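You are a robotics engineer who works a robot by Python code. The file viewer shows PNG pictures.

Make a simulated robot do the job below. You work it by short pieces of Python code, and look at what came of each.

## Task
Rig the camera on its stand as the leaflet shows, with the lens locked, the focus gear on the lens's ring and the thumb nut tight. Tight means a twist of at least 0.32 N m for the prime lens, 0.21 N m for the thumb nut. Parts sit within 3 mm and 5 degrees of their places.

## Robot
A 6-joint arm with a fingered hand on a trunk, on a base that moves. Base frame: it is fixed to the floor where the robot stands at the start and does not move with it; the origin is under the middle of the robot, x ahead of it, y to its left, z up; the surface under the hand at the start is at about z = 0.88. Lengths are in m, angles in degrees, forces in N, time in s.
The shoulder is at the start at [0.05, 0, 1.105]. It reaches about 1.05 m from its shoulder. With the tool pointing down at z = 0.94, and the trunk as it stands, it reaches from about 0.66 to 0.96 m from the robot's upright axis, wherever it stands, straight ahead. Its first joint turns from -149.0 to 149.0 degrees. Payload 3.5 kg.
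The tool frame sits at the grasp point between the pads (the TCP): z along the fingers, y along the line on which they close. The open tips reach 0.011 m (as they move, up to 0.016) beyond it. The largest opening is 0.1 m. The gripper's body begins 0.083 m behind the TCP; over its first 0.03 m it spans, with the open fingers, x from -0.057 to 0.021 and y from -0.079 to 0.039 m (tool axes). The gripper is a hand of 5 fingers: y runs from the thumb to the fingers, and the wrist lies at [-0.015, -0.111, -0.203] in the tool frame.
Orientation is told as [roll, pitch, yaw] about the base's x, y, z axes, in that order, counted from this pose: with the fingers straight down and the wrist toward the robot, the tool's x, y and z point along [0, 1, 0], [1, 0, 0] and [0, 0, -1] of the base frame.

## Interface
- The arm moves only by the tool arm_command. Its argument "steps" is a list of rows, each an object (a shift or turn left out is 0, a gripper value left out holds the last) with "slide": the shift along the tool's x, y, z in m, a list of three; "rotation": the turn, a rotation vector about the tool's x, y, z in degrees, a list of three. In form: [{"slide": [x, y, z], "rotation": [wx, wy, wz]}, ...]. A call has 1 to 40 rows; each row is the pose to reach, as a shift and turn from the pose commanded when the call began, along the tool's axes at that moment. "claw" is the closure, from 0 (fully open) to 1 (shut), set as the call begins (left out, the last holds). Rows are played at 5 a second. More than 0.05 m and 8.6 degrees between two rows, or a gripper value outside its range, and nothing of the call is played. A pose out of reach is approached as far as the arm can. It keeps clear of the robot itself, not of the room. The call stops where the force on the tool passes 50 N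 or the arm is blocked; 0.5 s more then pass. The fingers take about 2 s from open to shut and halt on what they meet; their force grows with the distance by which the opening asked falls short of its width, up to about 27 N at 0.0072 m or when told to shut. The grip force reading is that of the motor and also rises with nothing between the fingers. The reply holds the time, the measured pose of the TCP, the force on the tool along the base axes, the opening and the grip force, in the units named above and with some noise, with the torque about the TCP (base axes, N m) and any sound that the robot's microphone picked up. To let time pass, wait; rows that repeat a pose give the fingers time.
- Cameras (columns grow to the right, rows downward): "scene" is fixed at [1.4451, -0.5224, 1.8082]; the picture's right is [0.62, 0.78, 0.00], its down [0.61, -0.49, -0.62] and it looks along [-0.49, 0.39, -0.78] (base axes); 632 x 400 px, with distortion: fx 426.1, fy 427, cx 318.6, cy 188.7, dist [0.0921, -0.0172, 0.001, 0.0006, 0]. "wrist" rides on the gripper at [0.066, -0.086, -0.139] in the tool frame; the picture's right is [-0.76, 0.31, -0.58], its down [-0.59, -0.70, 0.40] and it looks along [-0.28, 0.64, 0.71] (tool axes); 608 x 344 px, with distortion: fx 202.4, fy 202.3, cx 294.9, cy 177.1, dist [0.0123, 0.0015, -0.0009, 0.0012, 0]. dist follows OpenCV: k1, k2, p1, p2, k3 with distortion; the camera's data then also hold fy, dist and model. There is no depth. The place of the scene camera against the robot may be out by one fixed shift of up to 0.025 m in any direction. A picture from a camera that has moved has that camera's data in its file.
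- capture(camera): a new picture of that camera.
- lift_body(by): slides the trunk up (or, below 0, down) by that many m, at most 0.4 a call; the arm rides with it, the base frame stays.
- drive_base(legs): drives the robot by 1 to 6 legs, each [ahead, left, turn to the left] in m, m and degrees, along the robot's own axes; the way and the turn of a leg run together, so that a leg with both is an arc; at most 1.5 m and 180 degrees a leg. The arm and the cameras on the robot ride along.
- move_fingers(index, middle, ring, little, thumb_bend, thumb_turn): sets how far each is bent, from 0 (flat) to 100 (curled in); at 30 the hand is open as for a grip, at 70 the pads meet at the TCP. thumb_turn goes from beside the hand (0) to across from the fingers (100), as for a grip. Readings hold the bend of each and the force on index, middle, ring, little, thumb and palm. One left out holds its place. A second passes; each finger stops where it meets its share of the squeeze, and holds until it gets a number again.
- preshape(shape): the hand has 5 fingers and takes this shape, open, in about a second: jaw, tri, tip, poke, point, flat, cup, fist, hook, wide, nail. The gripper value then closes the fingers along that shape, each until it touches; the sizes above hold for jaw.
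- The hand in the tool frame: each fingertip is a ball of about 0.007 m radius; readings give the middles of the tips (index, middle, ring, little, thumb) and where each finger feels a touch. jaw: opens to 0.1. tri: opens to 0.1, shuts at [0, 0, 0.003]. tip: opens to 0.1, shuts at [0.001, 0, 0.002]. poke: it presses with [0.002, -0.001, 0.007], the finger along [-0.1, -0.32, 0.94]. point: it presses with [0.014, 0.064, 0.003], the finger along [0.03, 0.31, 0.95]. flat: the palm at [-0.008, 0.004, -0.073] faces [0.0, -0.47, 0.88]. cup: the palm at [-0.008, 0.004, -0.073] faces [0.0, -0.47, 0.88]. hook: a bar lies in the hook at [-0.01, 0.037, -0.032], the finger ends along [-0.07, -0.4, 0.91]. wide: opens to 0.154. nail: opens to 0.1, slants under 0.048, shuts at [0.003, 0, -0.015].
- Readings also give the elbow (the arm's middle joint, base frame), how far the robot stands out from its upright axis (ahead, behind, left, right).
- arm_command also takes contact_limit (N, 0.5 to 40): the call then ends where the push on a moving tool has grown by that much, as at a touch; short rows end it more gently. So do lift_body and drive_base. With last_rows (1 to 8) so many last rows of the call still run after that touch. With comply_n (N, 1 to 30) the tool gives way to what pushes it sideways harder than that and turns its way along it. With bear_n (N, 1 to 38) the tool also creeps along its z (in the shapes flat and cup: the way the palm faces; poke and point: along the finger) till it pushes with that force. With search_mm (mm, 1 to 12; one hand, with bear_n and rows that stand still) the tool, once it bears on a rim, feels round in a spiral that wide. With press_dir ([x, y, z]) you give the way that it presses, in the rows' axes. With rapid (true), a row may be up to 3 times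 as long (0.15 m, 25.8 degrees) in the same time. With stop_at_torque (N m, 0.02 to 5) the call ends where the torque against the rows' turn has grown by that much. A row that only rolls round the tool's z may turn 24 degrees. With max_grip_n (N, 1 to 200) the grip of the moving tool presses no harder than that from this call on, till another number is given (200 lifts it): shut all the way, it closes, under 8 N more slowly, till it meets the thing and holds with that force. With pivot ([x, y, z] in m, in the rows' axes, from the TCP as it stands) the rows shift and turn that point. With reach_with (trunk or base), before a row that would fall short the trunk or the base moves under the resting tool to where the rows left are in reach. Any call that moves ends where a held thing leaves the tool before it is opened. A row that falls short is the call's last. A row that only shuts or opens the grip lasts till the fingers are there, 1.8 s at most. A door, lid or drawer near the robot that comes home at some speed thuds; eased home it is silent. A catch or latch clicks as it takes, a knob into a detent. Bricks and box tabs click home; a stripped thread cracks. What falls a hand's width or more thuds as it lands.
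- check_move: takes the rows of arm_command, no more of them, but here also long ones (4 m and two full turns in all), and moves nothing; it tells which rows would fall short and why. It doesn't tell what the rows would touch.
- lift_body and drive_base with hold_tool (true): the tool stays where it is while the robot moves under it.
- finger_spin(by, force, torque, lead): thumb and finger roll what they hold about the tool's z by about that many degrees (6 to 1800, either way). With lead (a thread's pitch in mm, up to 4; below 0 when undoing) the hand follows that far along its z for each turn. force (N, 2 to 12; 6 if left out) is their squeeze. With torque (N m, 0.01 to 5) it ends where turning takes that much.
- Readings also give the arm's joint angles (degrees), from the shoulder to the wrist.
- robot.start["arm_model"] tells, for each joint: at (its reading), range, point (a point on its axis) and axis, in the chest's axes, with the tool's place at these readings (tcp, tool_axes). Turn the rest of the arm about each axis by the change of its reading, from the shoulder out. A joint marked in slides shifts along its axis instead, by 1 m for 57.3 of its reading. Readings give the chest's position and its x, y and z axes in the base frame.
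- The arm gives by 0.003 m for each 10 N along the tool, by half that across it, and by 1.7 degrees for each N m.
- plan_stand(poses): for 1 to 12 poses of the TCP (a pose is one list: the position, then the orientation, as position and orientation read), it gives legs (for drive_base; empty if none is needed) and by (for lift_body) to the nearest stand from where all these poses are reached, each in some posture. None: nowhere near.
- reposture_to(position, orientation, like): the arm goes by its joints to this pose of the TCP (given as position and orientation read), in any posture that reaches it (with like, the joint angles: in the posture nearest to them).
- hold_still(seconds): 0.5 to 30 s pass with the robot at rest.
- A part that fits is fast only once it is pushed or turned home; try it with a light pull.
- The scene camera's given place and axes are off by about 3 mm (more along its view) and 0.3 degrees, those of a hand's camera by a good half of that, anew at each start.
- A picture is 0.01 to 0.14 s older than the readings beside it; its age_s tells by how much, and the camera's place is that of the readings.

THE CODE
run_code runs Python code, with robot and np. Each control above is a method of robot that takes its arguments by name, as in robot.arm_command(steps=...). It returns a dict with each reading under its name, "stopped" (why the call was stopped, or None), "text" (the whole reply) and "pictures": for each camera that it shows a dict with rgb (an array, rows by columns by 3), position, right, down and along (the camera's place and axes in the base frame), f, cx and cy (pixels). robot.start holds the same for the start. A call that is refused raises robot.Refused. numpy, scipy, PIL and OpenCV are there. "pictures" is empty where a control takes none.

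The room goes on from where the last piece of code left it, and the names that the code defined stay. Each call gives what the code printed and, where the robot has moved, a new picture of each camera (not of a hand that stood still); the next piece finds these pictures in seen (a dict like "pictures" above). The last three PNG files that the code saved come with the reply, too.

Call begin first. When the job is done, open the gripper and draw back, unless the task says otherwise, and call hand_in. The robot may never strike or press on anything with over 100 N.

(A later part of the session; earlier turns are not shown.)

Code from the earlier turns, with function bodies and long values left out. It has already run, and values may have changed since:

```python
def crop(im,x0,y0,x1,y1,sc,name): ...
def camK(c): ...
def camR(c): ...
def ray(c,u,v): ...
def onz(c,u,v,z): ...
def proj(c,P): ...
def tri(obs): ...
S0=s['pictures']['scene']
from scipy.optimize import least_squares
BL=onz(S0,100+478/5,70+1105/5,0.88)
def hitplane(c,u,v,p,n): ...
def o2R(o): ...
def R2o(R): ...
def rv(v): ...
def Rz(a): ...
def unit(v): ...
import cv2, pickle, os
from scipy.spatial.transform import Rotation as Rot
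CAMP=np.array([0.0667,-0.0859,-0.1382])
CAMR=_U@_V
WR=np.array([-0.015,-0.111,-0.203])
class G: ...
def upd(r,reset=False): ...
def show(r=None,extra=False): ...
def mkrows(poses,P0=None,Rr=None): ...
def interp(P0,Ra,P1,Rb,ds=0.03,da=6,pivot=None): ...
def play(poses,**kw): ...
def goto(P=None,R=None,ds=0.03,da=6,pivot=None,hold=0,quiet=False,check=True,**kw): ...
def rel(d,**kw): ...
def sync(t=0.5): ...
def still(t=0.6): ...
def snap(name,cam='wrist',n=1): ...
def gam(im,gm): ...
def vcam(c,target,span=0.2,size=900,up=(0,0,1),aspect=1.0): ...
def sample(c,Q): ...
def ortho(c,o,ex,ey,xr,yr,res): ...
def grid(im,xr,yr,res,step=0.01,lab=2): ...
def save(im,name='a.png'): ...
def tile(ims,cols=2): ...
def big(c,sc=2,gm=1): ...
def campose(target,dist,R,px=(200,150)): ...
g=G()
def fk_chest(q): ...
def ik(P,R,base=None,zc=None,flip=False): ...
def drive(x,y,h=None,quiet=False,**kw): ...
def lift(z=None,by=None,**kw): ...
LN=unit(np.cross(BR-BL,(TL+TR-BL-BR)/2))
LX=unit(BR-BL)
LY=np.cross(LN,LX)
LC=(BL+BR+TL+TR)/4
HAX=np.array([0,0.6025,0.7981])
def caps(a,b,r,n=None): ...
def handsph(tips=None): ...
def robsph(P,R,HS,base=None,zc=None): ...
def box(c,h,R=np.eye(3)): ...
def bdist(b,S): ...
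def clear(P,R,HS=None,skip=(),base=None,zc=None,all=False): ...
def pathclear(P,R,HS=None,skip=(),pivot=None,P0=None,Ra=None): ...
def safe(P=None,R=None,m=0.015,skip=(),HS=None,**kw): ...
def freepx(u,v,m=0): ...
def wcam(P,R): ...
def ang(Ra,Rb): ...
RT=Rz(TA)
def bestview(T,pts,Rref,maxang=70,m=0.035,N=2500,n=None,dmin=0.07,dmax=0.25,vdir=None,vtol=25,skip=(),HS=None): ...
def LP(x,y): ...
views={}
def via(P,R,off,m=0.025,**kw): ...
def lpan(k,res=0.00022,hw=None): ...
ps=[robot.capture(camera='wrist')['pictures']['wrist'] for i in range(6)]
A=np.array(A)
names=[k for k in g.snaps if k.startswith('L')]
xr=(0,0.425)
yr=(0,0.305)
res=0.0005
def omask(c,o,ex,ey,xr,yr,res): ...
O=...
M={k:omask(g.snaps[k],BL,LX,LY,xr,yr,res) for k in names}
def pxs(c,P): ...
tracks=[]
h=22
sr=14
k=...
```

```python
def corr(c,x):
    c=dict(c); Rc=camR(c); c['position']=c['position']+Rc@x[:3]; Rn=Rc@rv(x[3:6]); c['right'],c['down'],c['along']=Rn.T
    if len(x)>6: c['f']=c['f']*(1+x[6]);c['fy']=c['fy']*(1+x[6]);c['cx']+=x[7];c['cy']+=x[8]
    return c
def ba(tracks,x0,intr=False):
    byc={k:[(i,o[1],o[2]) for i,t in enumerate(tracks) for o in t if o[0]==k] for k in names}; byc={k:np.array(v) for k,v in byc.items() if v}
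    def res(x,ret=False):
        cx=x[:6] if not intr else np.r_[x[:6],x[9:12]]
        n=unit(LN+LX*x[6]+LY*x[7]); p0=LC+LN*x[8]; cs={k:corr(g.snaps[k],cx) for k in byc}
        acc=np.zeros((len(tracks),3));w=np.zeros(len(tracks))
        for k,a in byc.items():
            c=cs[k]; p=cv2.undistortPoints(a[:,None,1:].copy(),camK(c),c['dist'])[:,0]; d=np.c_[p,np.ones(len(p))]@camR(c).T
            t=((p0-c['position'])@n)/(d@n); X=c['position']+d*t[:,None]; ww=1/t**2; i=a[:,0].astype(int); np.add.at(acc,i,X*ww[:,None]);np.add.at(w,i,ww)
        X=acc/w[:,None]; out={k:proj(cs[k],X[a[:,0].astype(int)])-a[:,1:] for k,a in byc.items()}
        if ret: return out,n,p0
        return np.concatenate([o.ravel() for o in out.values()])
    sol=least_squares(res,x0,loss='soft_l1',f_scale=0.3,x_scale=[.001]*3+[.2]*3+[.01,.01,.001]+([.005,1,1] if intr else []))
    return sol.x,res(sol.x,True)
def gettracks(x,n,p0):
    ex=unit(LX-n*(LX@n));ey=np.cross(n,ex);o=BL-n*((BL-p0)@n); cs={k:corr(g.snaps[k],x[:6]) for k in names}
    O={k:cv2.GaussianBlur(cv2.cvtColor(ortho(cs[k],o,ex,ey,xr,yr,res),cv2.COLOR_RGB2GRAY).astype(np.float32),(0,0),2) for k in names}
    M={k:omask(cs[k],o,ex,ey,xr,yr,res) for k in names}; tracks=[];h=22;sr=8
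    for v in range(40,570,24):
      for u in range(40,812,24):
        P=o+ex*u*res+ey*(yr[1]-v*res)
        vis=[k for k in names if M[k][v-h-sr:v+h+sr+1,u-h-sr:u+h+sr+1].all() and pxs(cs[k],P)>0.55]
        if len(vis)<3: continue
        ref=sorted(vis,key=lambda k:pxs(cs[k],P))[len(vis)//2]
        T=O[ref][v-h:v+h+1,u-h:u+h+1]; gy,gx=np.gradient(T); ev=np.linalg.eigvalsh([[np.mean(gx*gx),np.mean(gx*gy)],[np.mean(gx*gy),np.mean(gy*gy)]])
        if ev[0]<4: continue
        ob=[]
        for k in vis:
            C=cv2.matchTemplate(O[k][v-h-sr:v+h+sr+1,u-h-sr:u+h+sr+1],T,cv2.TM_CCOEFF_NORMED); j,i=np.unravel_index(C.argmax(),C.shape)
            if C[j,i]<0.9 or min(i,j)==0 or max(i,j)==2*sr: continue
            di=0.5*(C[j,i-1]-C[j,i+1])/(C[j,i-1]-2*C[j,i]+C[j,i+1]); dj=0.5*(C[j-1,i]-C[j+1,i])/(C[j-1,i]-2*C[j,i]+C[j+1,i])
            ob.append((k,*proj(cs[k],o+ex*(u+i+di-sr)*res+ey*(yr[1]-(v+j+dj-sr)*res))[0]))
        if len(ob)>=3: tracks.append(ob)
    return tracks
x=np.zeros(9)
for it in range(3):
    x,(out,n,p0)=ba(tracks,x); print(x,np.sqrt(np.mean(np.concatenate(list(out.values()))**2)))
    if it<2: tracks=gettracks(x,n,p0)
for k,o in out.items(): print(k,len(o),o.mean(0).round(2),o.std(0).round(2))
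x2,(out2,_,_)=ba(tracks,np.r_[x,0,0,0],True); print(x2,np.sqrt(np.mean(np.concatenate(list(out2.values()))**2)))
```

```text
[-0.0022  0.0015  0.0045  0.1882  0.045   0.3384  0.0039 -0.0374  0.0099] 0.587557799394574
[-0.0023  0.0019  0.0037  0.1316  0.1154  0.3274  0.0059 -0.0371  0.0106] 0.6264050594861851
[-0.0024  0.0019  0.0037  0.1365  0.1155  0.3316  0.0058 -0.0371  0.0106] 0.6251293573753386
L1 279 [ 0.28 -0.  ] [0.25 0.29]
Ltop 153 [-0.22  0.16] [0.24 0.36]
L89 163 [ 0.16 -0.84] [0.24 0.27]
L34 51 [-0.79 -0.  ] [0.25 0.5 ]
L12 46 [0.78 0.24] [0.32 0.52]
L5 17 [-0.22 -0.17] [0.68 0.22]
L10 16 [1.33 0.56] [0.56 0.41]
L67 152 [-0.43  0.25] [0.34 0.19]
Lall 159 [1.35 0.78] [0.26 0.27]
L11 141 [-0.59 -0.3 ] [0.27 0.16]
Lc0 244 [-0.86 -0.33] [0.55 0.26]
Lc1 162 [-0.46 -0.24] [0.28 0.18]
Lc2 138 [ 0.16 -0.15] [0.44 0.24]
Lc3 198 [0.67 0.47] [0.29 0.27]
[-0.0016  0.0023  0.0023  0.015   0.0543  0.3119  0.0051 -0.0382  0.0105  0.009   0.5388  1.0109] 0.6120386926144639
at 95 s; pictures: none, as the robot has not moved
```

```python
def jaxes(P,R,base,zc):
    sh=np.array([base[0],base[1],zc])+Rz(base[2])@[0.049,0,0]; w=P+R@WR; a=unit(w-sh); b=unit(np.cross(a,[0,0,1])); h=R@HAX; n=-unit(np.cross(a,h))
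    return [(np.array([0,0,-1.]),sh),(b,sh),(a,None),(a,w),(n,w),(h,w)]
ZC=g.r['chest position'][2]
def jcorr(c,dq):
    c=dict(c); p=np.array(c['position']);Rc=camR(c)
    for (a,o),d in list(zip(c['jax'],dq))[::-1]:
        if o is None: p=p+a*d/57.3
        else: M_=rv(a*d); p=o+M_@(p-o); Rc=M_@Rc
    c['position']=p;c['right'],c['down'],c['along']=Rc.T; return c
for k in names:
    c=g.snaps[k]; c['jax']=jaxes(c['tP'],c['tR'],c['base'],ZC)
byc={k:[(i,o[1],o[2]) for i,t in enumerate(tracks) for o in t if o[0]==k] for k in names}; byc={k:np.array(v) for k,v in byc.items() if v}
def resid(cs,pl,ret=False):
    n=unit(LN+LX*pl[0]+LY*pl[1]); p0=LC+LN*pl[2]
    acc=np.zeros((len(tracks),3));w=np.zeros(len(tracks))
    for k,a in byc.items():
        c=cs[k]; p=cv2.undistortPoints(a[:,None,1:].copy(),camK(c),c['dist'])[:,0]; d=np.c_[p,np.ones(len(p))]@camR(c).T
        t=((p0-c['position'])@n)/(d@n); X=c['position']+d*t[:,None]; ww=1/t**2; i=a[:,0].astype(int); np.add.at(acc,i,X*ww[:,None]);np.add.at(w,i,ww)
    X=acc/w[:,None]; out={k:proj(cs[k],X[a[:,0].astype(int)])-a[:,1:] for k,a in byc.items()}
    return out if ret else np.concatenate([o.ravel() for o in out.values()])
def f(y): return np.r_[resid({k:corr(jcorr(g.snaps[k],y[9:15]),y[:6]) for k in byc},y[6:9]),y[9:15]/0.3*2,y[:3]/0.002*2,y[3:6]/0.2*2]
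sol=least_squares(f,np.r_[x,np.zeros(6)],x_scale=[.001]*3+[.2]*3+[.01,.01,.001]+[.2]*6); y=sol.x; print(y,np.sqrt(np.mean(sol.fun[:-12]**2)))
# per-view joint errors
ks=list(byc)
def f(y): return np.r_[resid({k:corr(jcorr(g.snaps[k],y[9+6*i:15+6*i]),y[:6]) for i,k in enumerate(ks)},y[6:9]),y[9:]/0.1*1,y[:3]/0.002,y[3:6]/0.2]
sol=least_squares(f,np.r_[x,np.zeros(6*len(ks))],x_scale=[.001]*3+[.2]*3+[.01,.01,.001]+[.2]*6*len(ks),max_nfev=8); y=sol.x; print(y[:9],np.sqrt(np.mean(sol.fun[:-6-6*len(ks)]**2)))
for i,k in enumerate(ks): c=g.snaps[k]; print(k,y[9+6*i:15+6*i].round(2),ik(c['tP'],c['tR'])[0])
```

```text
[-0.0026  0.0013  0.0039  0.1317  0.0736  0.1109  0.0062 -0.0453  0.0072  0.      0.5937  0.3086  0.1436 -0.0598  0.0629] 0.5247668074045096
[-0.0011  0.0005  0.003  -0.0366  0.0144 -0.0051  0.0048 -0.0299  0.0114] 0.07117769520269432
L1 [-0.02 -0.05  0.05  0.03  0.02  0.04] [  8.9  97.9   0.    9.6   8.5 -51.4 -11.7]
Ltop [ 0.04  0.02 -0.01 -0.03 -0.01 -0.03] [  1.6  86.3   0.    9.8 -22.2 -12.5 -44.2]
L89 [-0.04 -0.01  0.03  0.02  0.01  0.02] [ -5.1  90.7   0.   11.3 -37.7 -13.  -25.2]
L34 [ 0.   -0.   -0.02  0.   -0.    0.  ] [  3.1  96.5   0.   17.8  31.3 -28.3 -84. ]
L12 [-0.02  0.03 -0.02  0.01  0.01  0.01] [-12.1  93.2   0.   16.1 -37.2 -14.3 -21.8]
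L5 [ 0.02  0.03  0.02 -0.01 -0.   -0.  ] [  2.   88.9   0.   16.5 -64.5 -58.3  78.4]
L10 [ 0.12  0.01 -0.04 -0.02 -0.02  0.  ] [ -0.7  87.9   0.   15.6 -61.6 -77.7  68.4]
L67 [-0.05 -0.05  0.02  0.    0.    0.  ] [ -9.1  87.8   0.   10.4 -41.9 -33.8  63.3]
Lall [ 0.07 -0.   -0.    0.02 -0.    0.01] [  -4.2   73.4    0.     8.1 -150.   -21.   151.6]
L11 [-0.03  0.    0.03  0.03  0.02  0.02] [-11.4  75.    0.    7.7 -80.3 -26.8 117.5]
Lc0 [-0.08  0.01 -0.03  0.01  0.01 -0.04] [  6.6  96.8   0.   14.3   6.5 -50.   -9.3]
Lc1 [-0.03 -0.01 -0.01  0.01 -0.01 -0.  ] [ -6.9  97.7   0.   12.5 -41.  -55.1   8.2]
Lc2 [-0.02  0.04 -0.02 -0.   -0.03 -0.01] [ -0.3  99.7   0.   16.9 -13.2 -82.1  36.6]
Lc3 [ 0.03 -0.    0.02 -0.03  0.01 -0.03] [ -1.4  90.3   0.    8.4 -46.6 -23.5  32. ]
at 95 s; pictures: none, as the robot has not moved
```

```python
def f(y): 
    cs={}
    for i,k in enumerate(ks):
        c=corr(g.snaps[k],y[:6]); c['position']=c['position']+y[9+6*i:12+6*i]; Rn=rv(y[12+6*i:15+6*i])@camR(c); c['right'],c['down'],c['along']=Rn.T; cs[k]=c
    z=y[9:].reshape(-1,6)
    return np.r_[resid(cs,y[6:9])/0.15,(z/([.0005]*3+[.05]*3)).ravel(),y[:3]/0.0025,y[3:6]/0.2]
sol=least_squares(f,np.r_[x,np.zeros(6*len(ks))],x_scale=[.001]*3+[.2]*3+[.01,.01,.001]+([.001]*3+[.2]*3)*len(ks),max_nfev=8); y=sol.x; print(y[:9],np.sqrt(np.mean(sol.fun[:-6-6*len(ks)]**2))*.15)
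print(np.sqrt(np.diag(np.linalg.inv(sol.jac.T@sol.jac)))[:9])
for i,k in enumerate(ks): c=g.snaps[k]; print(k,(y[9+6*i:12+6*i]*1000).round(2),y[12+6*i:15+6*i].round(2),c['tP'])
HE=y[:6].copy(); LNf=unit(LN+LX*y[6]+LY*y[7]); LCf=LC+LN*y[8]
P0=g.cP.copy();Ra=g.cR.copy(); snap('r0')
for i,d in enumerate([[0.03,0,0.02],[0.02,0.03,0],[0.02,-0.03,0],[0.02,0,-0.02],[0.003,0,0],[0.0,0.003,0]]):
    safe(P0+d,quiet=True); safe(P0,quiet=True); still(0.5); snap('r%d'%(i+1)); 
ex=unit(LX-LNf*(LX@LNf));ey=np.cross(LNf,ex)
def og(k): return cv2.cvtColor(ortho(corr(g.snaps[k],HE),LCf,ex,ey,(0.0,0.15),(-0.1,0.05),0.0003),cv2.COLOR_RGB2GRAY).astype(np.float32)
for i in range(7):
    sh,_=cv2.phaseCorrelate(og('r0'),og('r%d'%i),cv2.createHanningWindow(og('r0').shape[::-1],cv2.CV_32F)); print(i,g.snaps['r%d'%i]['tP'],R2o(g.snaps['r%d'%i]['tR']),np.array(sh)*0.3)
```

```text
[-0.0019  0.0003  0.0039 -0.0534  0.051  -0.0019  0.0043 -0.03    0.0106] 0.0671537578492422
[0.0003 0.0002 0.0003 0.0335 0.0277 0.0372 0.0005 0.0005 0.0004]
L1 [-0.92 -0.03 -0.63] [-0.1   0.05 -0.02] [ 0.9199 -0.1364  1.1126]
Ltop [0.15 0.28 0.45] [ 0.09 -0.03 -0.07] [ 0.8411 -0.1617  1.0755]
L89 [-0.2  -0.74 -0.14] [-0.03 -0.01  0.02] [ 0.8169 -0.2577  1.1459]
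L34 [ 0.51  0.36 -0.04] [-0.02 -0.01  0.02] [ 0.7156 -0.2276  1.1921]
L12 [0.65 0.02 0.2 ] [-0.03  0.04  0.02] [ 0.7611 -0.3911  1.1847]
L5 [-0.39 -0.34  0.31] [ 0.03 -0.01 -0.02] [ 0.7995 -0.046   1.0722]
L10 [0.45 1.31 0.31] [-0.01 -0.   -0.04] [ 0.89   -0.0541  1.0358]
L67 [-0.02 -0.64 -1.05] [ 0.04  0.02 -0.01] [ 0.8738 -0.3026  1.0511]
Lall [-0.16  1.23 -0.02] [-0.02 -0.07 -0.04] [ 0.889  -0.2588  0.9997]
L11 [-0.43 -0.3  -0.09] [-0.05 -0.04  0.04] [ 0.9247 -0.307   0.9546]
Lc0 [ 0.61 -0.53  0.14] [-0.03  0.06  0.13] [ 0.8366 -0.1625  1.1097]
Lc1 [ 0.1  -0.7   0.08] [-0.   -0.03  0.  ] [ 0.8787 -0.205   1.1457]
Lc2 [-0.15 -0.29  0.83] [ 0.02 -0.05 -0.03] [ 0.8899 -0.207   1.1103]
Lc3 [-0.2   0.37 -0.36] [0.06 0.06 0.01] [ 0.8729 -0.1863  1.1107]
0 [ 0.8729 -0.1864  1.1108] [ -20.  -35. -173.] [-0. -0.]
1 [ 0.8742 -0.1856  1.1102] [ -20.  -35. -173.] [-0.3415  0.5598]
2 [ 0.8744 -0.1841  1.1109] [ -20.   -35.  -172.9] [ 0.1773 -1.3914]
3 [ 0.8738 -0.1869  1.1126] [ -20.  -35. -173.] [-0.1476 -0.1747]
4 [ 0.8742 -0.1864  1.1116] [ -20.  -35. -173.] [-0.1239 -0.2209]
5 [ 0.8728 -0.1854  1.1106] [ -20.  -35. -173.] [-1.3495 -0.8083]
6 [ 0.8736 -0.186   1.111 ] [ -20.  -35. -173.] [1.0748 0.2403]
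at 107 s; pictures: scene, wrist
```

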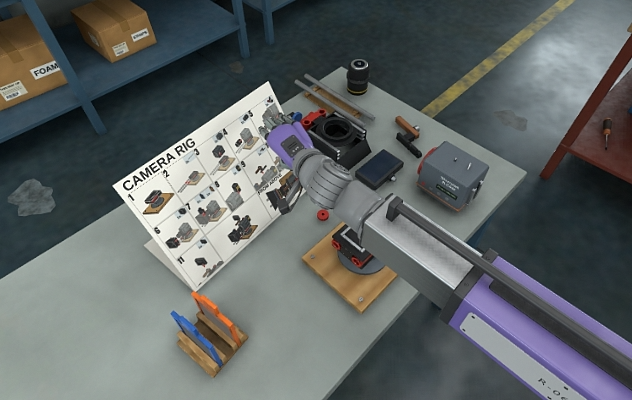

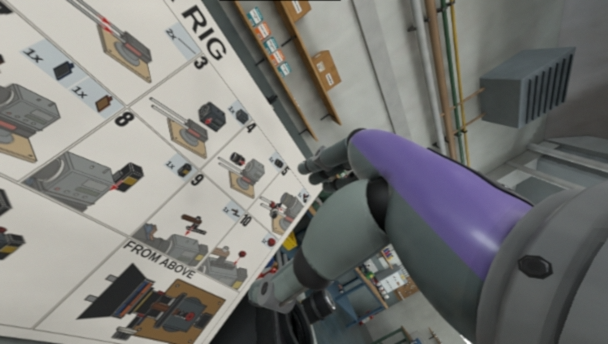

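```python
def og2(k):
    c=dict(g.snaps['r0']); c['rgb']=g.snaps[k]['rgb']
    return cv2.cvtColor(ortho(corr(c,HE),LCf,ex,ey,(0.0,0.15),(-0.1,0.05),0.0003),cv2.COLOR_RGB2GRAY).astype(np.float32)
for i in range(7):
    sh,_=cv2.phaseCorrelate(og2('r0'),og2('r%d'%i),cv2.createHanningWindow(og('r0').shape[::-1],cv2.CV_32F)); print(i,np.array(sh)*0.3,(g.snaps['r%d'%i]['tP']-P0)*1000)
print(P0,R2o(Ra),g.r['chest position'],g.r['robot x, y, heading'])
for k in views: print(k,(g.snaps['L'+k]['tP']-views[k][1])*1000,Rot.from_matrix(g.snaps['L'+k]['tR']@views[k][2].T).as_rotvec(degrees=True))
```

```text
0 [-0. -0.] [-0.7318 -1.1978  1.7387]
1 [-0.3951 -0.2813] [ 0.5682 -0.3978  1.1387]
2 [-2.4546 -1.1637] [0.7682 1.1022 1.8387]
3 [-0.5597  0.3622] [ 0.1682 -1.6978  3.5387]
4 [-0.7585  0.6004] [ 0.5682 -1.1978  2.5387]
5 [-1.1894  2.6542] [-0.8318 -0.1978  1.5387]
6 [-0.0547 -0.1756] [-0.0318 -0.7978  1.9387]
[ 0.8736 -0.1852  1.1091] [ -20.  -35. -173.] [1.7489, -0.1251, 1.204] [1.7512, -0.1228, -173.3]
12 [-0.9874 -1.3343  2.1606] [-0.0569  0.0581  0.0659]
34 [-1.258  -0.5618  3.0338] [0.0033 0.3931 0.0021]
5 [ 0.0295 -0.1862  1.4404] [ 0.3673  0.0519 -0.0922]
67 [ 0.0876 -0.9573  3.727 ] [0.1102 0.0855 0.225 ]
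89 [ 1.825  -4.5573  1.7706] [-0.018   0.1117  0.2619]
10 [0.7849 0.9966 1.7086] [-0.231  -0.0816  0.0221]
11 [-0.0531 -0.5825  0.2309] [-0.0569  0.0693 -0.0526]
all [ 0.1746 -1.1577  2.115 ] [-0.1988 -0.0936 -0.1702]
top [ 0.2496 -1.606   1.3936] [-0.0248  0.1826  0.031 ]
at 107 s; pictures: none, as the robot has not moved
```

```python
lib5=r'''
def corr(c,x):
    c=dict(c); Rc=camR(c); c['position']=c['position']+Rc@x[:3]; Rn=Rc@rv(x[3:6]); c['right'],c['down'],c['along']=Rn.T; return c
HE=np.array([-0.0019,0.0003,0.0039,-0.0534,0.051,-0.0019])
def snap(name,cam='wrist',wait=0.5):
    if wait: still(wait)
    c=dict(robot.capture(camera=cam)['pictures'][cam])
    if cam=='wrist': c=corr(c,HE)
    c['tP']=g.P.copy(); c['tR']=g.R.copy(); c['base']=g.r['robot x, y, heading']; c['tips']=g.r['fingertips']
    g.snaps[name]=c; pickle.dump(c,open('snaps/%s.pkl'%name,'wb')); return c
def sharp(im,s=3,a=0.8,gm=0.7):
    im=im.astype(np.float32); im=im+a*(im-cv2.GaussianBlur(im,(0,0),s)); return gam(np.clip(im,0,255).astype(np.uint8),gm)
def look(name,T,pts,Rref,off=(0,0,0.08),m=0.03,**kw):
    b=bestview(T,pts,Rref,m=m,**kw)
    if b[1] is None: print(name,'no view'); return None
    via(b[1],b[2],np.array(off,float),m=m*0.7,**({'skip':kw['skip']} if 'skip' in kw else {})); c=snap(name); print(name,round(b[0],2),g.P,g.r['orientation'],g.r['joint angles']); return c
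def boxpts(c,h,R=np.eye(3)): return np.array([np.array(c)+R@(np.array(h)*[a,b,d]) for a in(-1,1) for b in(-1,1) for d in(-1,1)])
def vw(k,T,span=0.16,size=600,gm=0.7,up=(0,0,1),aspect=1.0):
    c=vcam(g.snaps[k] if isinstance(k,str) else k,T,span,size,up,aspect); c['rgb']=sharp(c['rgb'],2.5,0.8,gm); 
    if isinstance(k,str): g.V[k]=c
    return c
'''
open('lib5.py','w').write(lib5); exec(lib5); g.V={}
CAMP0=CAMP.copy(); CAMP=CAMP0+CAMR@HE[:3]; print(CAMP)
for k in ['W0','w1','w2','w3','w4','w5','w6','w7','w8','w9']+names: g.snaps[k]=corr(g.snaps[k],HE)
g.obs['leaf']=box(LCf-LNf*0.003,[0.217,0.156,0.004],np.array([ex,ey,LNf]).T)
# rough stand place from the scene picture and w7
safe([1.0,-0.15,1.15],o2R([0,15,-173]),quiet=True)
SC=np.array([1.095,-0.10,0.96]); pts=boxpts(SC,[0.045,0.06,0.02],RT)
look('s1',SC,pts,o2R([0,25,-173]),vdir=[0,0,-1],vtol=12,maxang=50)
save(vw('s1',SC,0.25,800,up=(0,1,0))['rgb'])
```

```text
[ 0.0669 -0.0842 -0.1342]
s1 1.6 [ 1.0271 -0.0364  0.9713] [-16.6, 39.8, -143.4] [9.4, 89.4, 0.0, 11.5, -11.2, -82.2, -49.0]
at 112 s; pictures: scene, wrist, a.png
```

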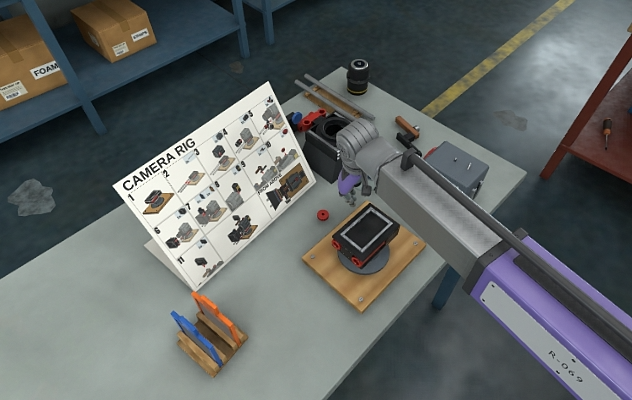

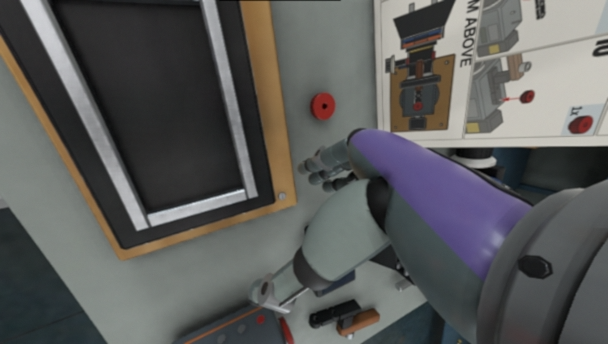

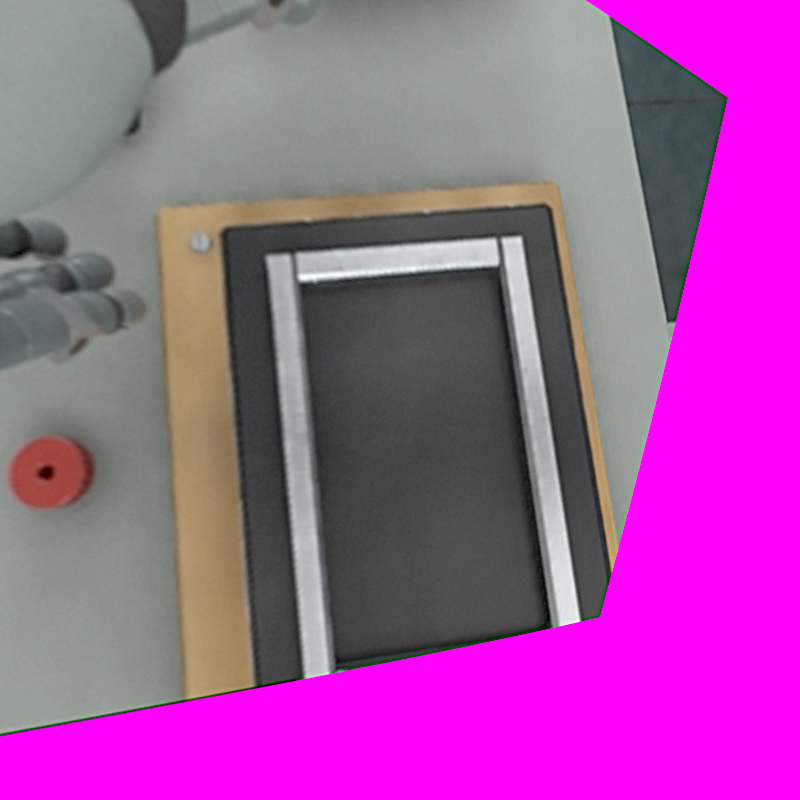

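```python
def sb(u,v): return (S0,270+(u+0.5)/4.5-0.5,40+(v+0.5)/4.5-0.5)
print(tri([sb(455,750),(g.V['s1'],266,255)])); print(tri([sb(553,825),(g.V['s1'],523,237)]))
print(tri([sb(238,783),(g.V['s1'],46,472)]))
print(tri([sb(440,725),(g.V['s1'],158,209)]),tri([sb(703,918),(g.V['s1'],558,184)]))
print(g.snaps['s1']['position'])
```

```text
(array([ 1.0632, -0.0695,  1.0057]), [array([-1.8,  0.7]), array([  8.1, -18.6])])
(array([ 1.125 , -0.0573,  0.9953]), [array([-1.5,  1.3]), array([  3.8, -18.1])])
(array([ 0.9596, -0.1227,  0.9084]), [array([0.2, 0.4]), array([-3.6, -0.3])])
(array([ 1.0017, -0.0129,  0.9168]), [array([-1.7,  0.3]), array([ 5.9, -9. ])]) (array([1.1792, 0.0225, 0.893 ]), [array([-1.3,  1.4]), array([  1.3, -10.4])])
[ 1.083  -0.1202  1.1115]
at 112 s; pictures: none, as the robot has not moved
```

```python
g.obs['stand']=box([1.098,-0.11,0.94],[0.048,0.065,0.063],RT); g.obs['board']=box([1.1,-0.11,0.887],[0.098,0.122,0.01],RT)
print(clear(g.P,g.R,all=True))
rel([0,0,0.08],quiet=True)
SC=np.array([1.098,-0.11,0.985]); pts=boxpts(SC,[0.048,0.068,0.018],RT)
look('s2',SC,pts,o2R([0,25,-173]),vdir=[0,0,-1],vtol=10,maxang=50)
FC=SC+RT@[0,-0.06,-0.012]; ptf=boxpts(FC,[0.05,0.01,0.03],RT)
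look('s3',FC,ptf,o2R([0,-10,120]),vdir=RT@[0,1,-0.3],vtol=12,maxang=60)
look('s4',FC,pts,o2R([0,0,140]),vdir=RT@[-0.6,0.8,-0.6],vtol=12,maxang=60)
look('s5',SC,pts,o2R([0,-10,-173]),vdir=RT@[-1,0,-0.35],vtol=12,maxang=60)
save(tile([vw('s2',SC,0.19,600,up=(0,1,0))['rgb'],vw('s3',FC,0.14)['rgb'],vw('s4',SC,0.19)['rgb'],vw('s5',SC,0.19)['rgb']]))
```

```text
{'stand': 0.025, 'board': 0.03, 'matte': 0.046, 'table': 0.047}
s2 1.53 [ 1.0139 -0.0618  1.0163] [-14.9, 20.1, -134.2] [12.5, 93.5, 0.0, 9.1, 6.6, -73.2, -60.0]
s3 2.42 [ 1.1434 -0.0981  1.0486] [-58.5, -25.6, 144.5] [-13.3, 80.3, 0.0, 5.2, -81.9, -97.3, 49.9]
s4 3.11 [ 1.1424 -0.0786  1.0565] [-49.8, -37.5, 153.3] [-11.9, 78.3, 0.0, 1.3, -89.0, -82.4, 64.0]
s5 no view
Traceback (most recent call last):
  File "code23", line 11, in <module>
    save(tile([vw('s2',SC,0.19,600,up=(0,1,0))['rgb'],vw('s3',FC,0.14)['rgb'],vw('s4',SC,0.19)['rgb'],vw('s5',SC,0.19)['rgb']]))
                                                                                                      ~~^^^^^^^^^^^^^^
KeyError: 's5'
at 123 s; pictures: scene, wrist
```

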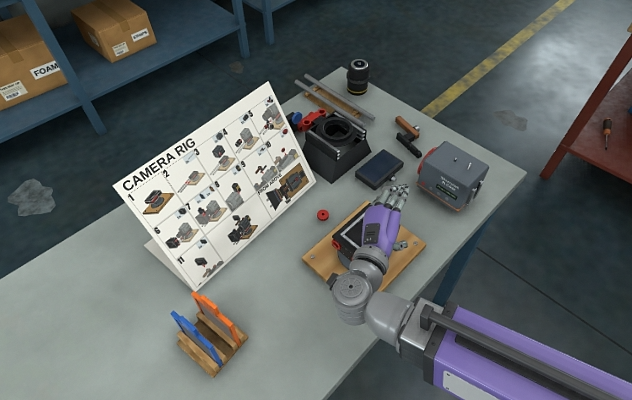

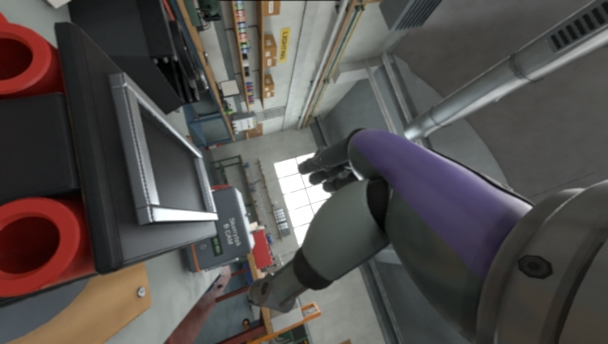

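```python
print([g.snaps[k]['position'] for k in('s2','s3','s4')])
save(tile([vw('s2',SC,0.19,600,up=(0,1,0))['rgb'],vw('s3',FC+[0,0,0.01],0.14)['rgb'],vw('s4',FC+[0,0,0.01],0.14)['rgb']]))
```

```text
[array([ 1.1123, -0.1027,  1.1525]), array([ 1.1239, -0.2684,  1.0252]), array([ 1.1567, -0.2479,  1.0343])]
at 123 s; pictures: a.png
```

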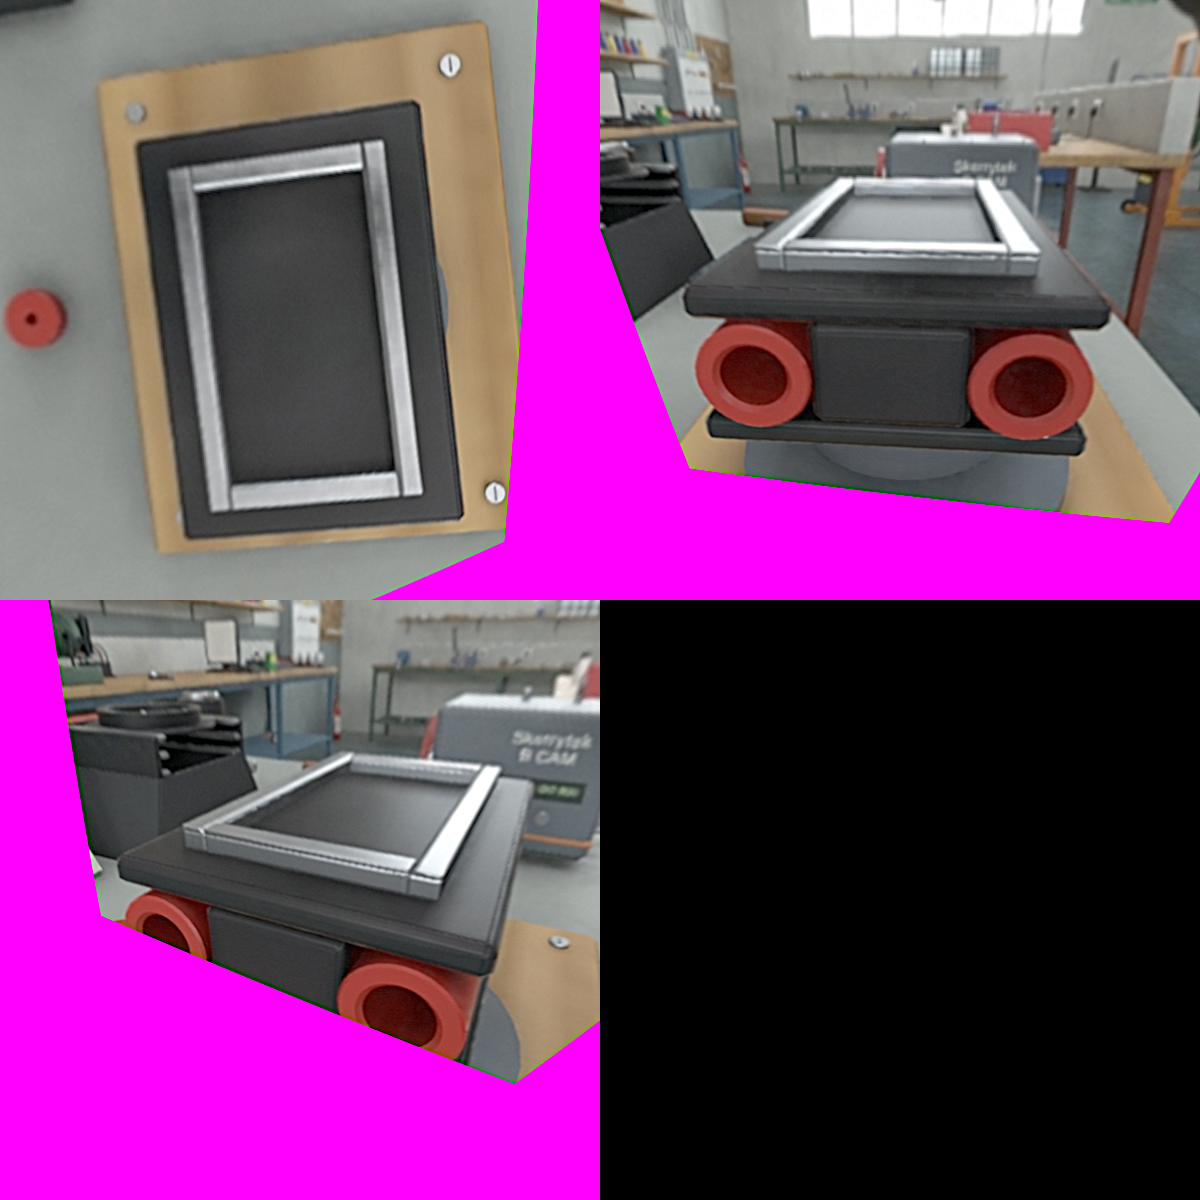

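```python
V=g.V
def T_(*a): 
    P,e=tri([(g.V[k] if isinstance(k,str) else k,u,v) for k,u,v in a]); print(P,e); return P
A=T_(('s2',168,170),('s3',845-600,178),('s4',345,753-600),('s1',266,255))
B=T_(('s2',382,141),('s3',991-600,179),('s4',500,767-600),('s1',523,237))
C=T_(('s2',422,494),('s3',1039-600,254),('s4',441,878-600))
D=T_(('s2',210,512),('s3',755-600,248),('s4',184,826-600))
print(np.linalg.norm(A-B),np.linalg.norm(C-D),np.linalg.norm(A-D),np.linalg.norm(B-C),np.degrees(np.arctan2(*(C+D-A-B)[1::-1])),(A+B+C+D)/4)
T_(('s2',135,112),('s1',200,240)); T_(('s2',495,493),('s2',495,493.1),(S0,270+408/4.5,40+1166/4.5))
T_(('s2',450,65),('s4',559,941-600))
T_(('s2',31,319),('s1',46,472))
T_(('s3',1031-600,387),('s4',400,1018-600))
```

```text
[ 1.0603 -0.0699  0.9958] [array([ 3.5, -2.9]), array([-2.1, -0.5]), array([-2.5, -0.5]), array([3.4, 1.2])]
[ 1.1231 -0.0632  0.9962] [array([ 1.5, -1.3]), array([-0.4, -0.5]), array([0.3, 0. ]), array([-1.6,  1.9])]
[ 1.1352 -0.1668  0.9954] [array([ 0.2, -0.4]), array([ 0.8, -1.4]), array([-1.5,  1.3])]
[ 1.072  -0.1739  0.9956] [array([ 2.4, -2.4]), array([-0.4, -2.8]), array([-3.6,  1.1])]
0.0630931319695772 0.06356865372619785 0.10465255099656869 0.10423803263060889 -83.47549947893383 [ 1.0977 -0.1184  0.9957]
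[ 1.0144 -0.026   0.9091] [array([-0.2, -0.1]), array([0.2, 0.1])]
[ 1.1843 -0.2016  0.9023] [array([ 5. , -3.3]), array([ 5. , -3.4]), array([-2.4, -0.6])]
[ 1.1592 -0.0062  0.9006] [array([-0.8,  0.2]), array([0.7, 0. ])]
[ 0.9625 -0.1228  0.9109] [array([-0.2, -0. ]), array([0.2, 0. ])]
[ 1.1352 -0.1791  0.9693] [array([-0.5, -1. ]), array([0.2, 1.2])]
at 123 s; pictures: none, as the robot has not moved
```

```python
lib6=r'''
RO=np.array([1.0977,-0.1184,0.0]); RR=Rz(-83.5); RX,RY,RZ=RR.T
def W(x,y,z): return RO+RR@np.array([x,y,z],float)
def toR(P): return RR.T@(np.array(P,float)-RO)
def plane(k,axis,val,xr,yr,res=0.0002,step=0.005,lab=2,gm=0.7,O=None,Rf=None,gr=True):
    """rectified view in frame (O,Rf) (default rig). axis 'z': x right,y up; 'x': y right,z up; 'y': x right, z up"""
    O=RO if O is None else O; Rf=RR if Rf is None else Rf; X,Y,Z=Rf.T
    c=g.snaps[k] if isinstance(k,str) else k
    n,ex,ey={'z':(Z,X,Y),'x':(X,Y,Z),'y':(Y,X,Z)}[axis]
    im=sharp(ortho(c,O+n*val,ex,ey,xr,yr,res),3,0.8,gm)
    return grid(im,xr,yr,res,step,lab) if gr else im
'''
open('lib6.py','w').write(lib6); exec(lib6)
save(tile([plane('s2','z',0.9957,(-0.075,0.075),(-0.05,0.05),0.00018),plane('s3','x',0.0645,(-0.06,0.06),(0.94,1.0),0.00015),],1))
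```

```text
at 123 s; pictures: a.png
```

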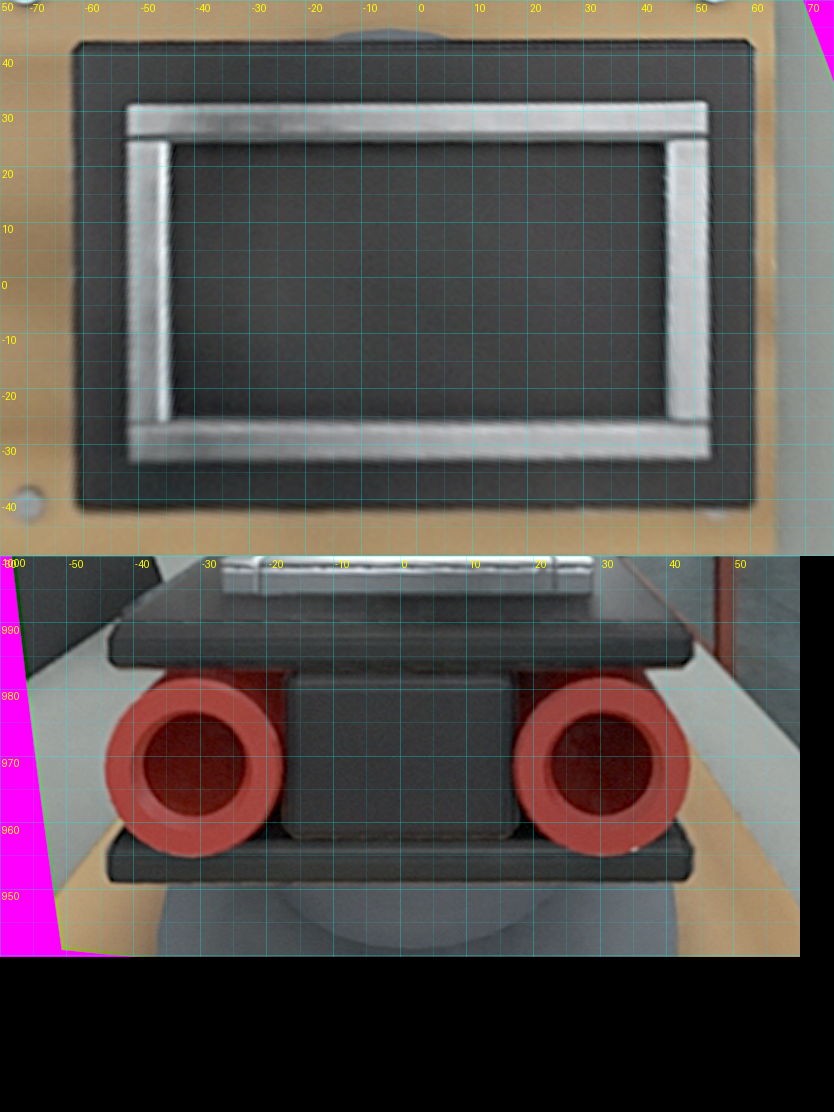

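```python
rel([0,0,0.12],quiet=True)
def travel():
    b=g.r['robot x, y, heading']; Rb=Rz(b[2]); P=np.array([b[0],b[1],0])+Rb@[0.56,0,1.25]; R=Rb@o2R([0,25,0])
    if g.cP[2]<1.2: safe([g.cP[0],g.cP[1],1.2],quiet=True)
    return safe(P,R,quiet=True)
travel()
drive(1.75,0.6,-150,quiet=True); drive(1.45,0.92,-110,quiet=True); drive(0.6,0.90,-83.5)
T=np.array([0.62,0.19,0.92])
R=o2R([0,25,-83.5]); safe(campose(T,0.36,R,(200,130)),R); snap('a1')
R=o2R([0,15,-120]); safe(campose(T,0.34,R,(170,150)),R); snap('a2')
R=o2R([20,25,-70]); safe(campose(T,0.36,R,(170,150)),R); snap('a3')
save(tile([vw(k,T,0.42,600,up=(0,1,0))['rgb'] for k in('a1','a2','a3')]))
```

```text
t 144.7 P [0.6681, 0.3442, 1.2503] o [0.0, 24.9, -81.4] F [-0.2, -0.5, 0.7] T [0.01, 0.01, 0.0] w 0.1 gf 0.0 stop: None
   base [0.5867, 0.897, -81.9] [0.64, 0.35, 0.311, 0.31]
t 147.7 P [0.4847, 0.226, 1.1103] o [-0.1, 25.2, -83.3] F [1.0, 1.1, 0.4] T [0.01, 0.01, 0.02] w 0.1 gf 0.0 stop: None
   > joints allow a turn about the tool's z of: [90.0, -30.0]
t 150.0 P [0.5134, 0.2875, 1.0911] o [0.0, 14.9, -120.3] F [0.0, 0.5, -0.4] T [-0.03, 0.01, 0.01] w 0.1 gf 0.0 stop: None
   > joints allow a turn about the tool's z of: [70.0, -70.0]
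t 152.5 P [0.4264, 0.1458, 1.0575] o [20.2, 25.1, -69.7] F [-0.6, 0.2, -0.8] T [-0.02, -0.02, 0.0] w 0.1 gf 0.1 stop: None
   > joints allow a turn about the tool's z of: [100.0, -20.0]
at 153 s; pictures: scene, wrist, a.png
```

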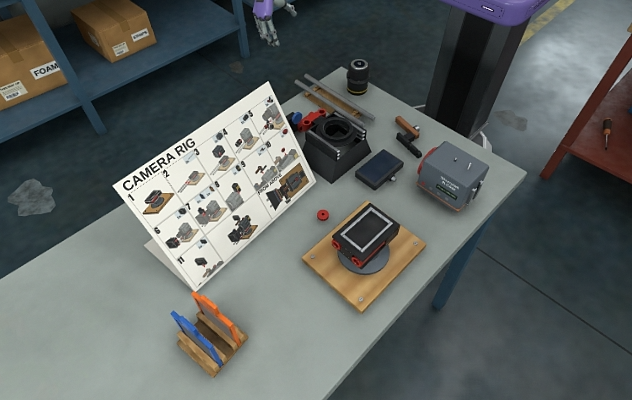

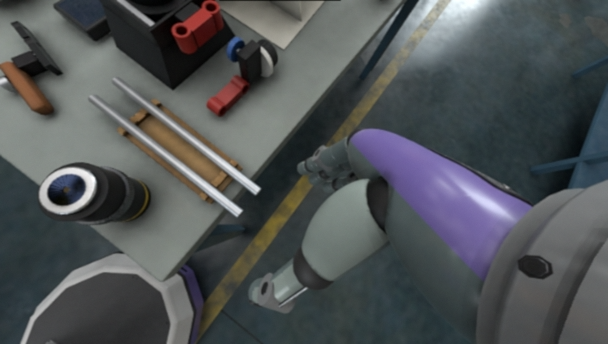

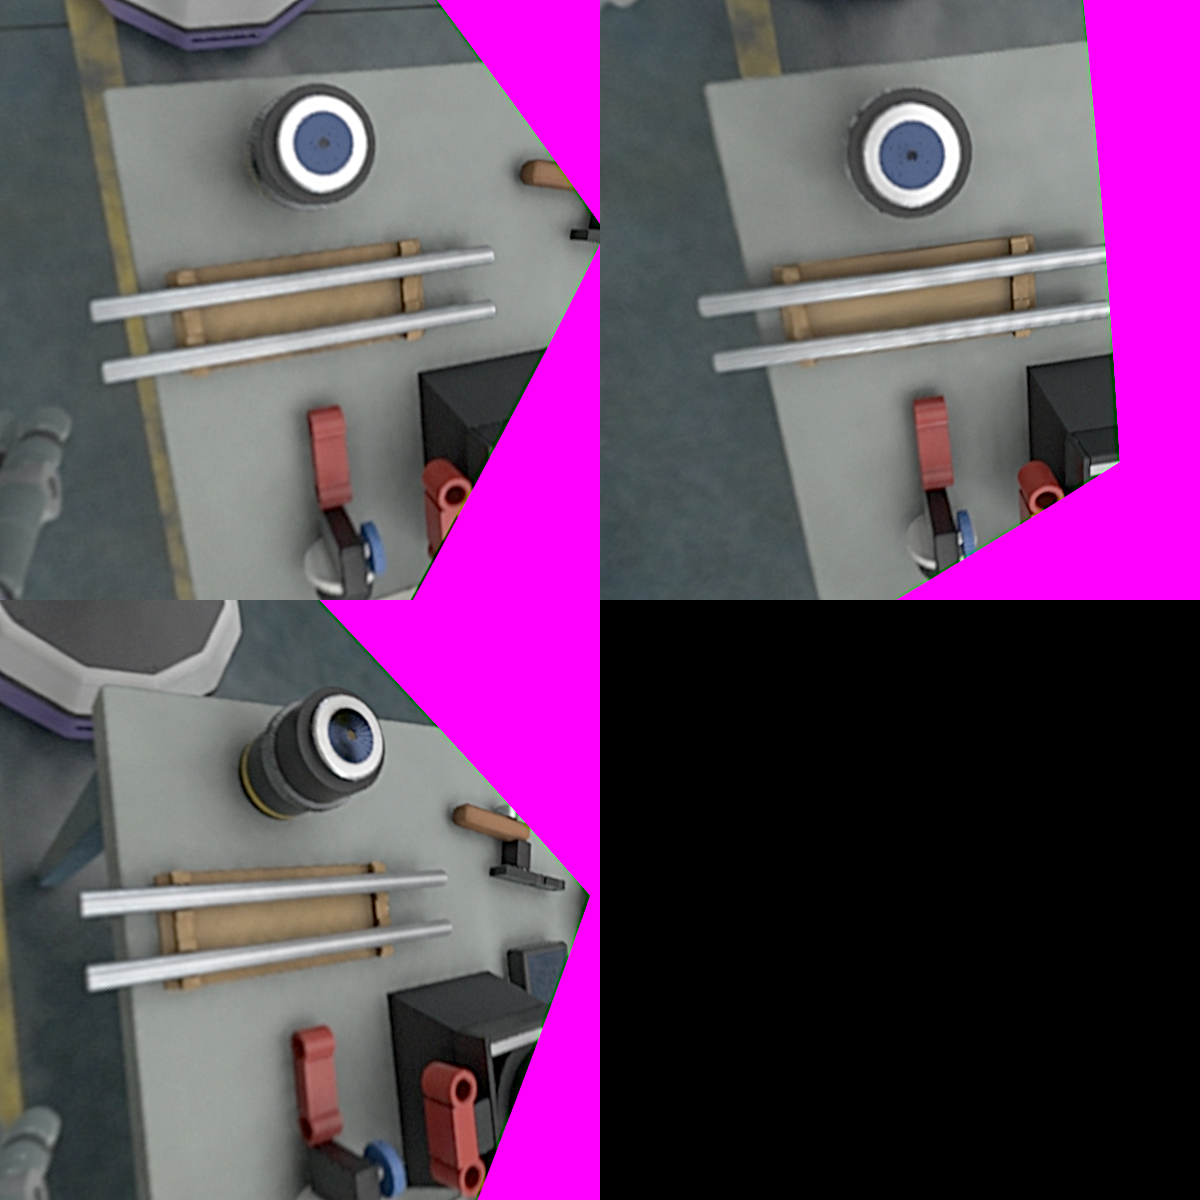

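```python
A0=T_(('a1',92,311),('a2',99,306),('a3',82,304)); A1=T_(('a1',494,256),('a3',446,277))
B0=T_(('a1',103,373),('a2',115,363),('a3',88,379)); B1=T_(('a1',495,309),('a3',452,327))
LT=T_(('a1',324,143),('a2',312,155),('a3',349,136))
print(np.linalg.norm(A1-A0),np.linalg.norm(B1-B0),np.degrees(np.arctan2(*(A1-A0)[1::-1])),np.degrees(np.arctan2(*(B1-B0)[1::-1])))
T_(('a1',169,272),('a2',175,267),('a3',157,274)); T_(('a1',418,240),('a2',431,237),('a3',384,264))
lib7=r'''
def cylsil(o,a,b,r,n=12):
    """two silhouette lines of a cylinder as seen from o; list of point arrays"""
    a=np.array(a,float);b=np.array(b,float);d=unit(b-a); v=o-a; v=v-d*(v@d); D=np.linalg.norm(v); v/=D; w=np.cross(d,v); cs=r/D; sn=np.sqrt(1-cs*cs)
    t=np.linspace(0,1,n)[:,None]; return [a+(b-a)*t+r*(v*cs+s*w*sn) for s in(1,-1)]
def circ(c,ax,r,n=40,a0=0,a1=360,ref=None):
    ax=unit(ax); e1=np.array(ref if ref is not None else ([0,0,1.] if abs(ax[2])<0.9 else [1.,0,0])); e1=unit(e1-ax*(e1@ax)); e2=np.cross(ax,e1); t=np.radians(np.linspace(a0,a1,n))[:,None]
    return np.array(c)+r*(np.cos(t)*e1+np.sin(t)*e2)
def seg(a,b,n=10): a=np.array(a,float);b=np.array(b,float); return a+(b-a)*np.linspace(0,1,n)[:,None]
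def boxl(c,h,R=np.eye(3)):
    p=boxpts(c,h,R); return [seg(p[i],p[j]) for i in range(8) for j in range(i) if bin(i^j).count('1')==1]
def draw(c,curves,col=(0,255,0),im=None):
    im=(c['rgb'] if im is None else im).copy()
    for cu in curves:
        uv=proj(c,cu)
        if np.abs(uv).max()<1e4: cv2.polylines(im,[np.round(uv*16).astype(np.int32)],False,col,1,cv2.LINE_AA,4)
    return im
def efit(model,x0,cams,scale,rng_=(3,2,1.5),thr=6,mask=True,prior=None,verbose=True):
    """model(x,cam)->list of 3D polylines; fits them to picture edges"""
    x=np.array(x0,float); scale=np.array(scale,float)
    for rg in rng_:
        obs=[]
        for c in cams:
            im=c['rgb'].astype(np.float32); cur=model(x,c); uv=[proj(c,q) for q in cur]
            tg=np.vstack([np.gradient(u,axis=0) for u in uv]); uv=np.vstack(uv); nr=np.c_[-tg[:,1],tg[:,0]]; nr/=np.linalg.norm(nr,axis=1)[:,None]+1e-9
            s=np.arange(-rg-0.5,rg+0.51,0.125); pp=uv[:,None]+s[None,:,None]*nr[:,None]; tn=np.c_[nr[:,1],-nr[:,0]]
            pr=sum(cv2.remap(im,(pp[...,0]+k*tn[:,None,0]).astype(np.float32),(pp[...,1]+k*tn[:,None,1]).astype(np.float32),cv2.INTER_CUBIC) for k in(-1,0,1))/3
            gr=np.sqrt(((pr[:,8:]-pr[:,:-8])**2).mean(-1)); ss=s[4:-4]; j=gr.argmax(1); ok=(gr.max(1)>thr)&(j>0)&(j<len(ss)-1)
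            H,Wd=im.shape[:2]; ok&=(uv[:,0]>3)&(uv[:,0]<Wd-4)&(uv[:,1]>3)&(uv[:,1]<H-4)
            if mask and Wd==608: ok&=freepx(uv[:,0],uv[:,1])
            wgt=np.clip(gr-0.7*gr.max(1)[:,None],0,None)*(np.abs(ss[None]-ss[j][:,None])<1.0); so=(wgt*ss).sum(1)/(wgt.sum(1)+1e-9)
            obs.append((uv+so[:,None]*nr,nr,ok))
        def f(y):
            xx=np.array(x0,float)+y*scale
            return np.concatenate([((proj(c,np.vstack(model(xx,c)))-p)*n).sum(1)[ok] for c,(p,n,ok) in zip(cams,obs)]+[y*(0.1 if prior is None else prior)])
        sol=least_squares(f,(x-np.array(x0))/scale,loss='soft_l1',f_scale=0.3); x=np.array(x0)+sol.x*scale
    if verbose: print('fit',x,'n',len(sol.fun),'med',np.median(np.abs(sol.fun)).round(2))
    return x
'''
open('lib7.py','w').write(lib7); exec(lib7)
def rodm(x,c):
    d=np.array([np.cos(np.radians(x[3])),np.sin(np.radians(x[3])),0]); n=np.cross([0,0,1],d); out=[]
    for s in(1,-1):
        m=x[:3]+n*s*x[4]/2; out+=cylsil(c['position'],m-d*0.14,m+d*0.14,x[5],30)
    return out
x0=np.r_[(A0+A1+B0+B1)/4,8.5,0.042,0.0075]
xr_=efit(rodm,x0,[g.snaps[k] for k in('a1','a2','a3')],[.002,.002,.002,1,.002,.0005])
save(tile([draw(V[k],rodm(xr_,V[k]))[200:450] for k in('a1','a2','a3')],1))
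```

```text
[0.4796 0.1845 0.9064] [array([-0.6,  1.1]), array([1.6, 0.5]), array([-1. , -1.9])]
[0.7761 0.2167 0.9078] [array([0.1, 0.1]), array([-0.1, -0.1])]
[0.4843 0.1404 0.9057] [array([0.5, 1.2]), array([ 0.1, -0.3]), array([-0.7, -1.1])]
[0.7806 0.1738 0.9083] [array([1. , 1.3]), array([-1. , -1.1])]
[0.6218 0.2889 0.9766] [array([-0.2,  0.7]), array([ 0.2, -0.4]), array([-0. , -0.3])]
0.29827512215414176 0.29813929447284643 6.195256358495586 6.435331822513676
[0.5298 0.2069 0.8832] [array([-0.7,  0.9]), array([ 0.5, -0.6]), array([ 0.2, -0.4])]
[0.7217 0.2274 0.8887] [array([0.5, 1.5]), array([ 0.1, -0.4]), array([-0.6, -1. ])]
fit [0.63   0.1793 0.9059 6.6688 0.0436 0.0059] n 340 med 0.36
at 153 s; pictures: a.png
```

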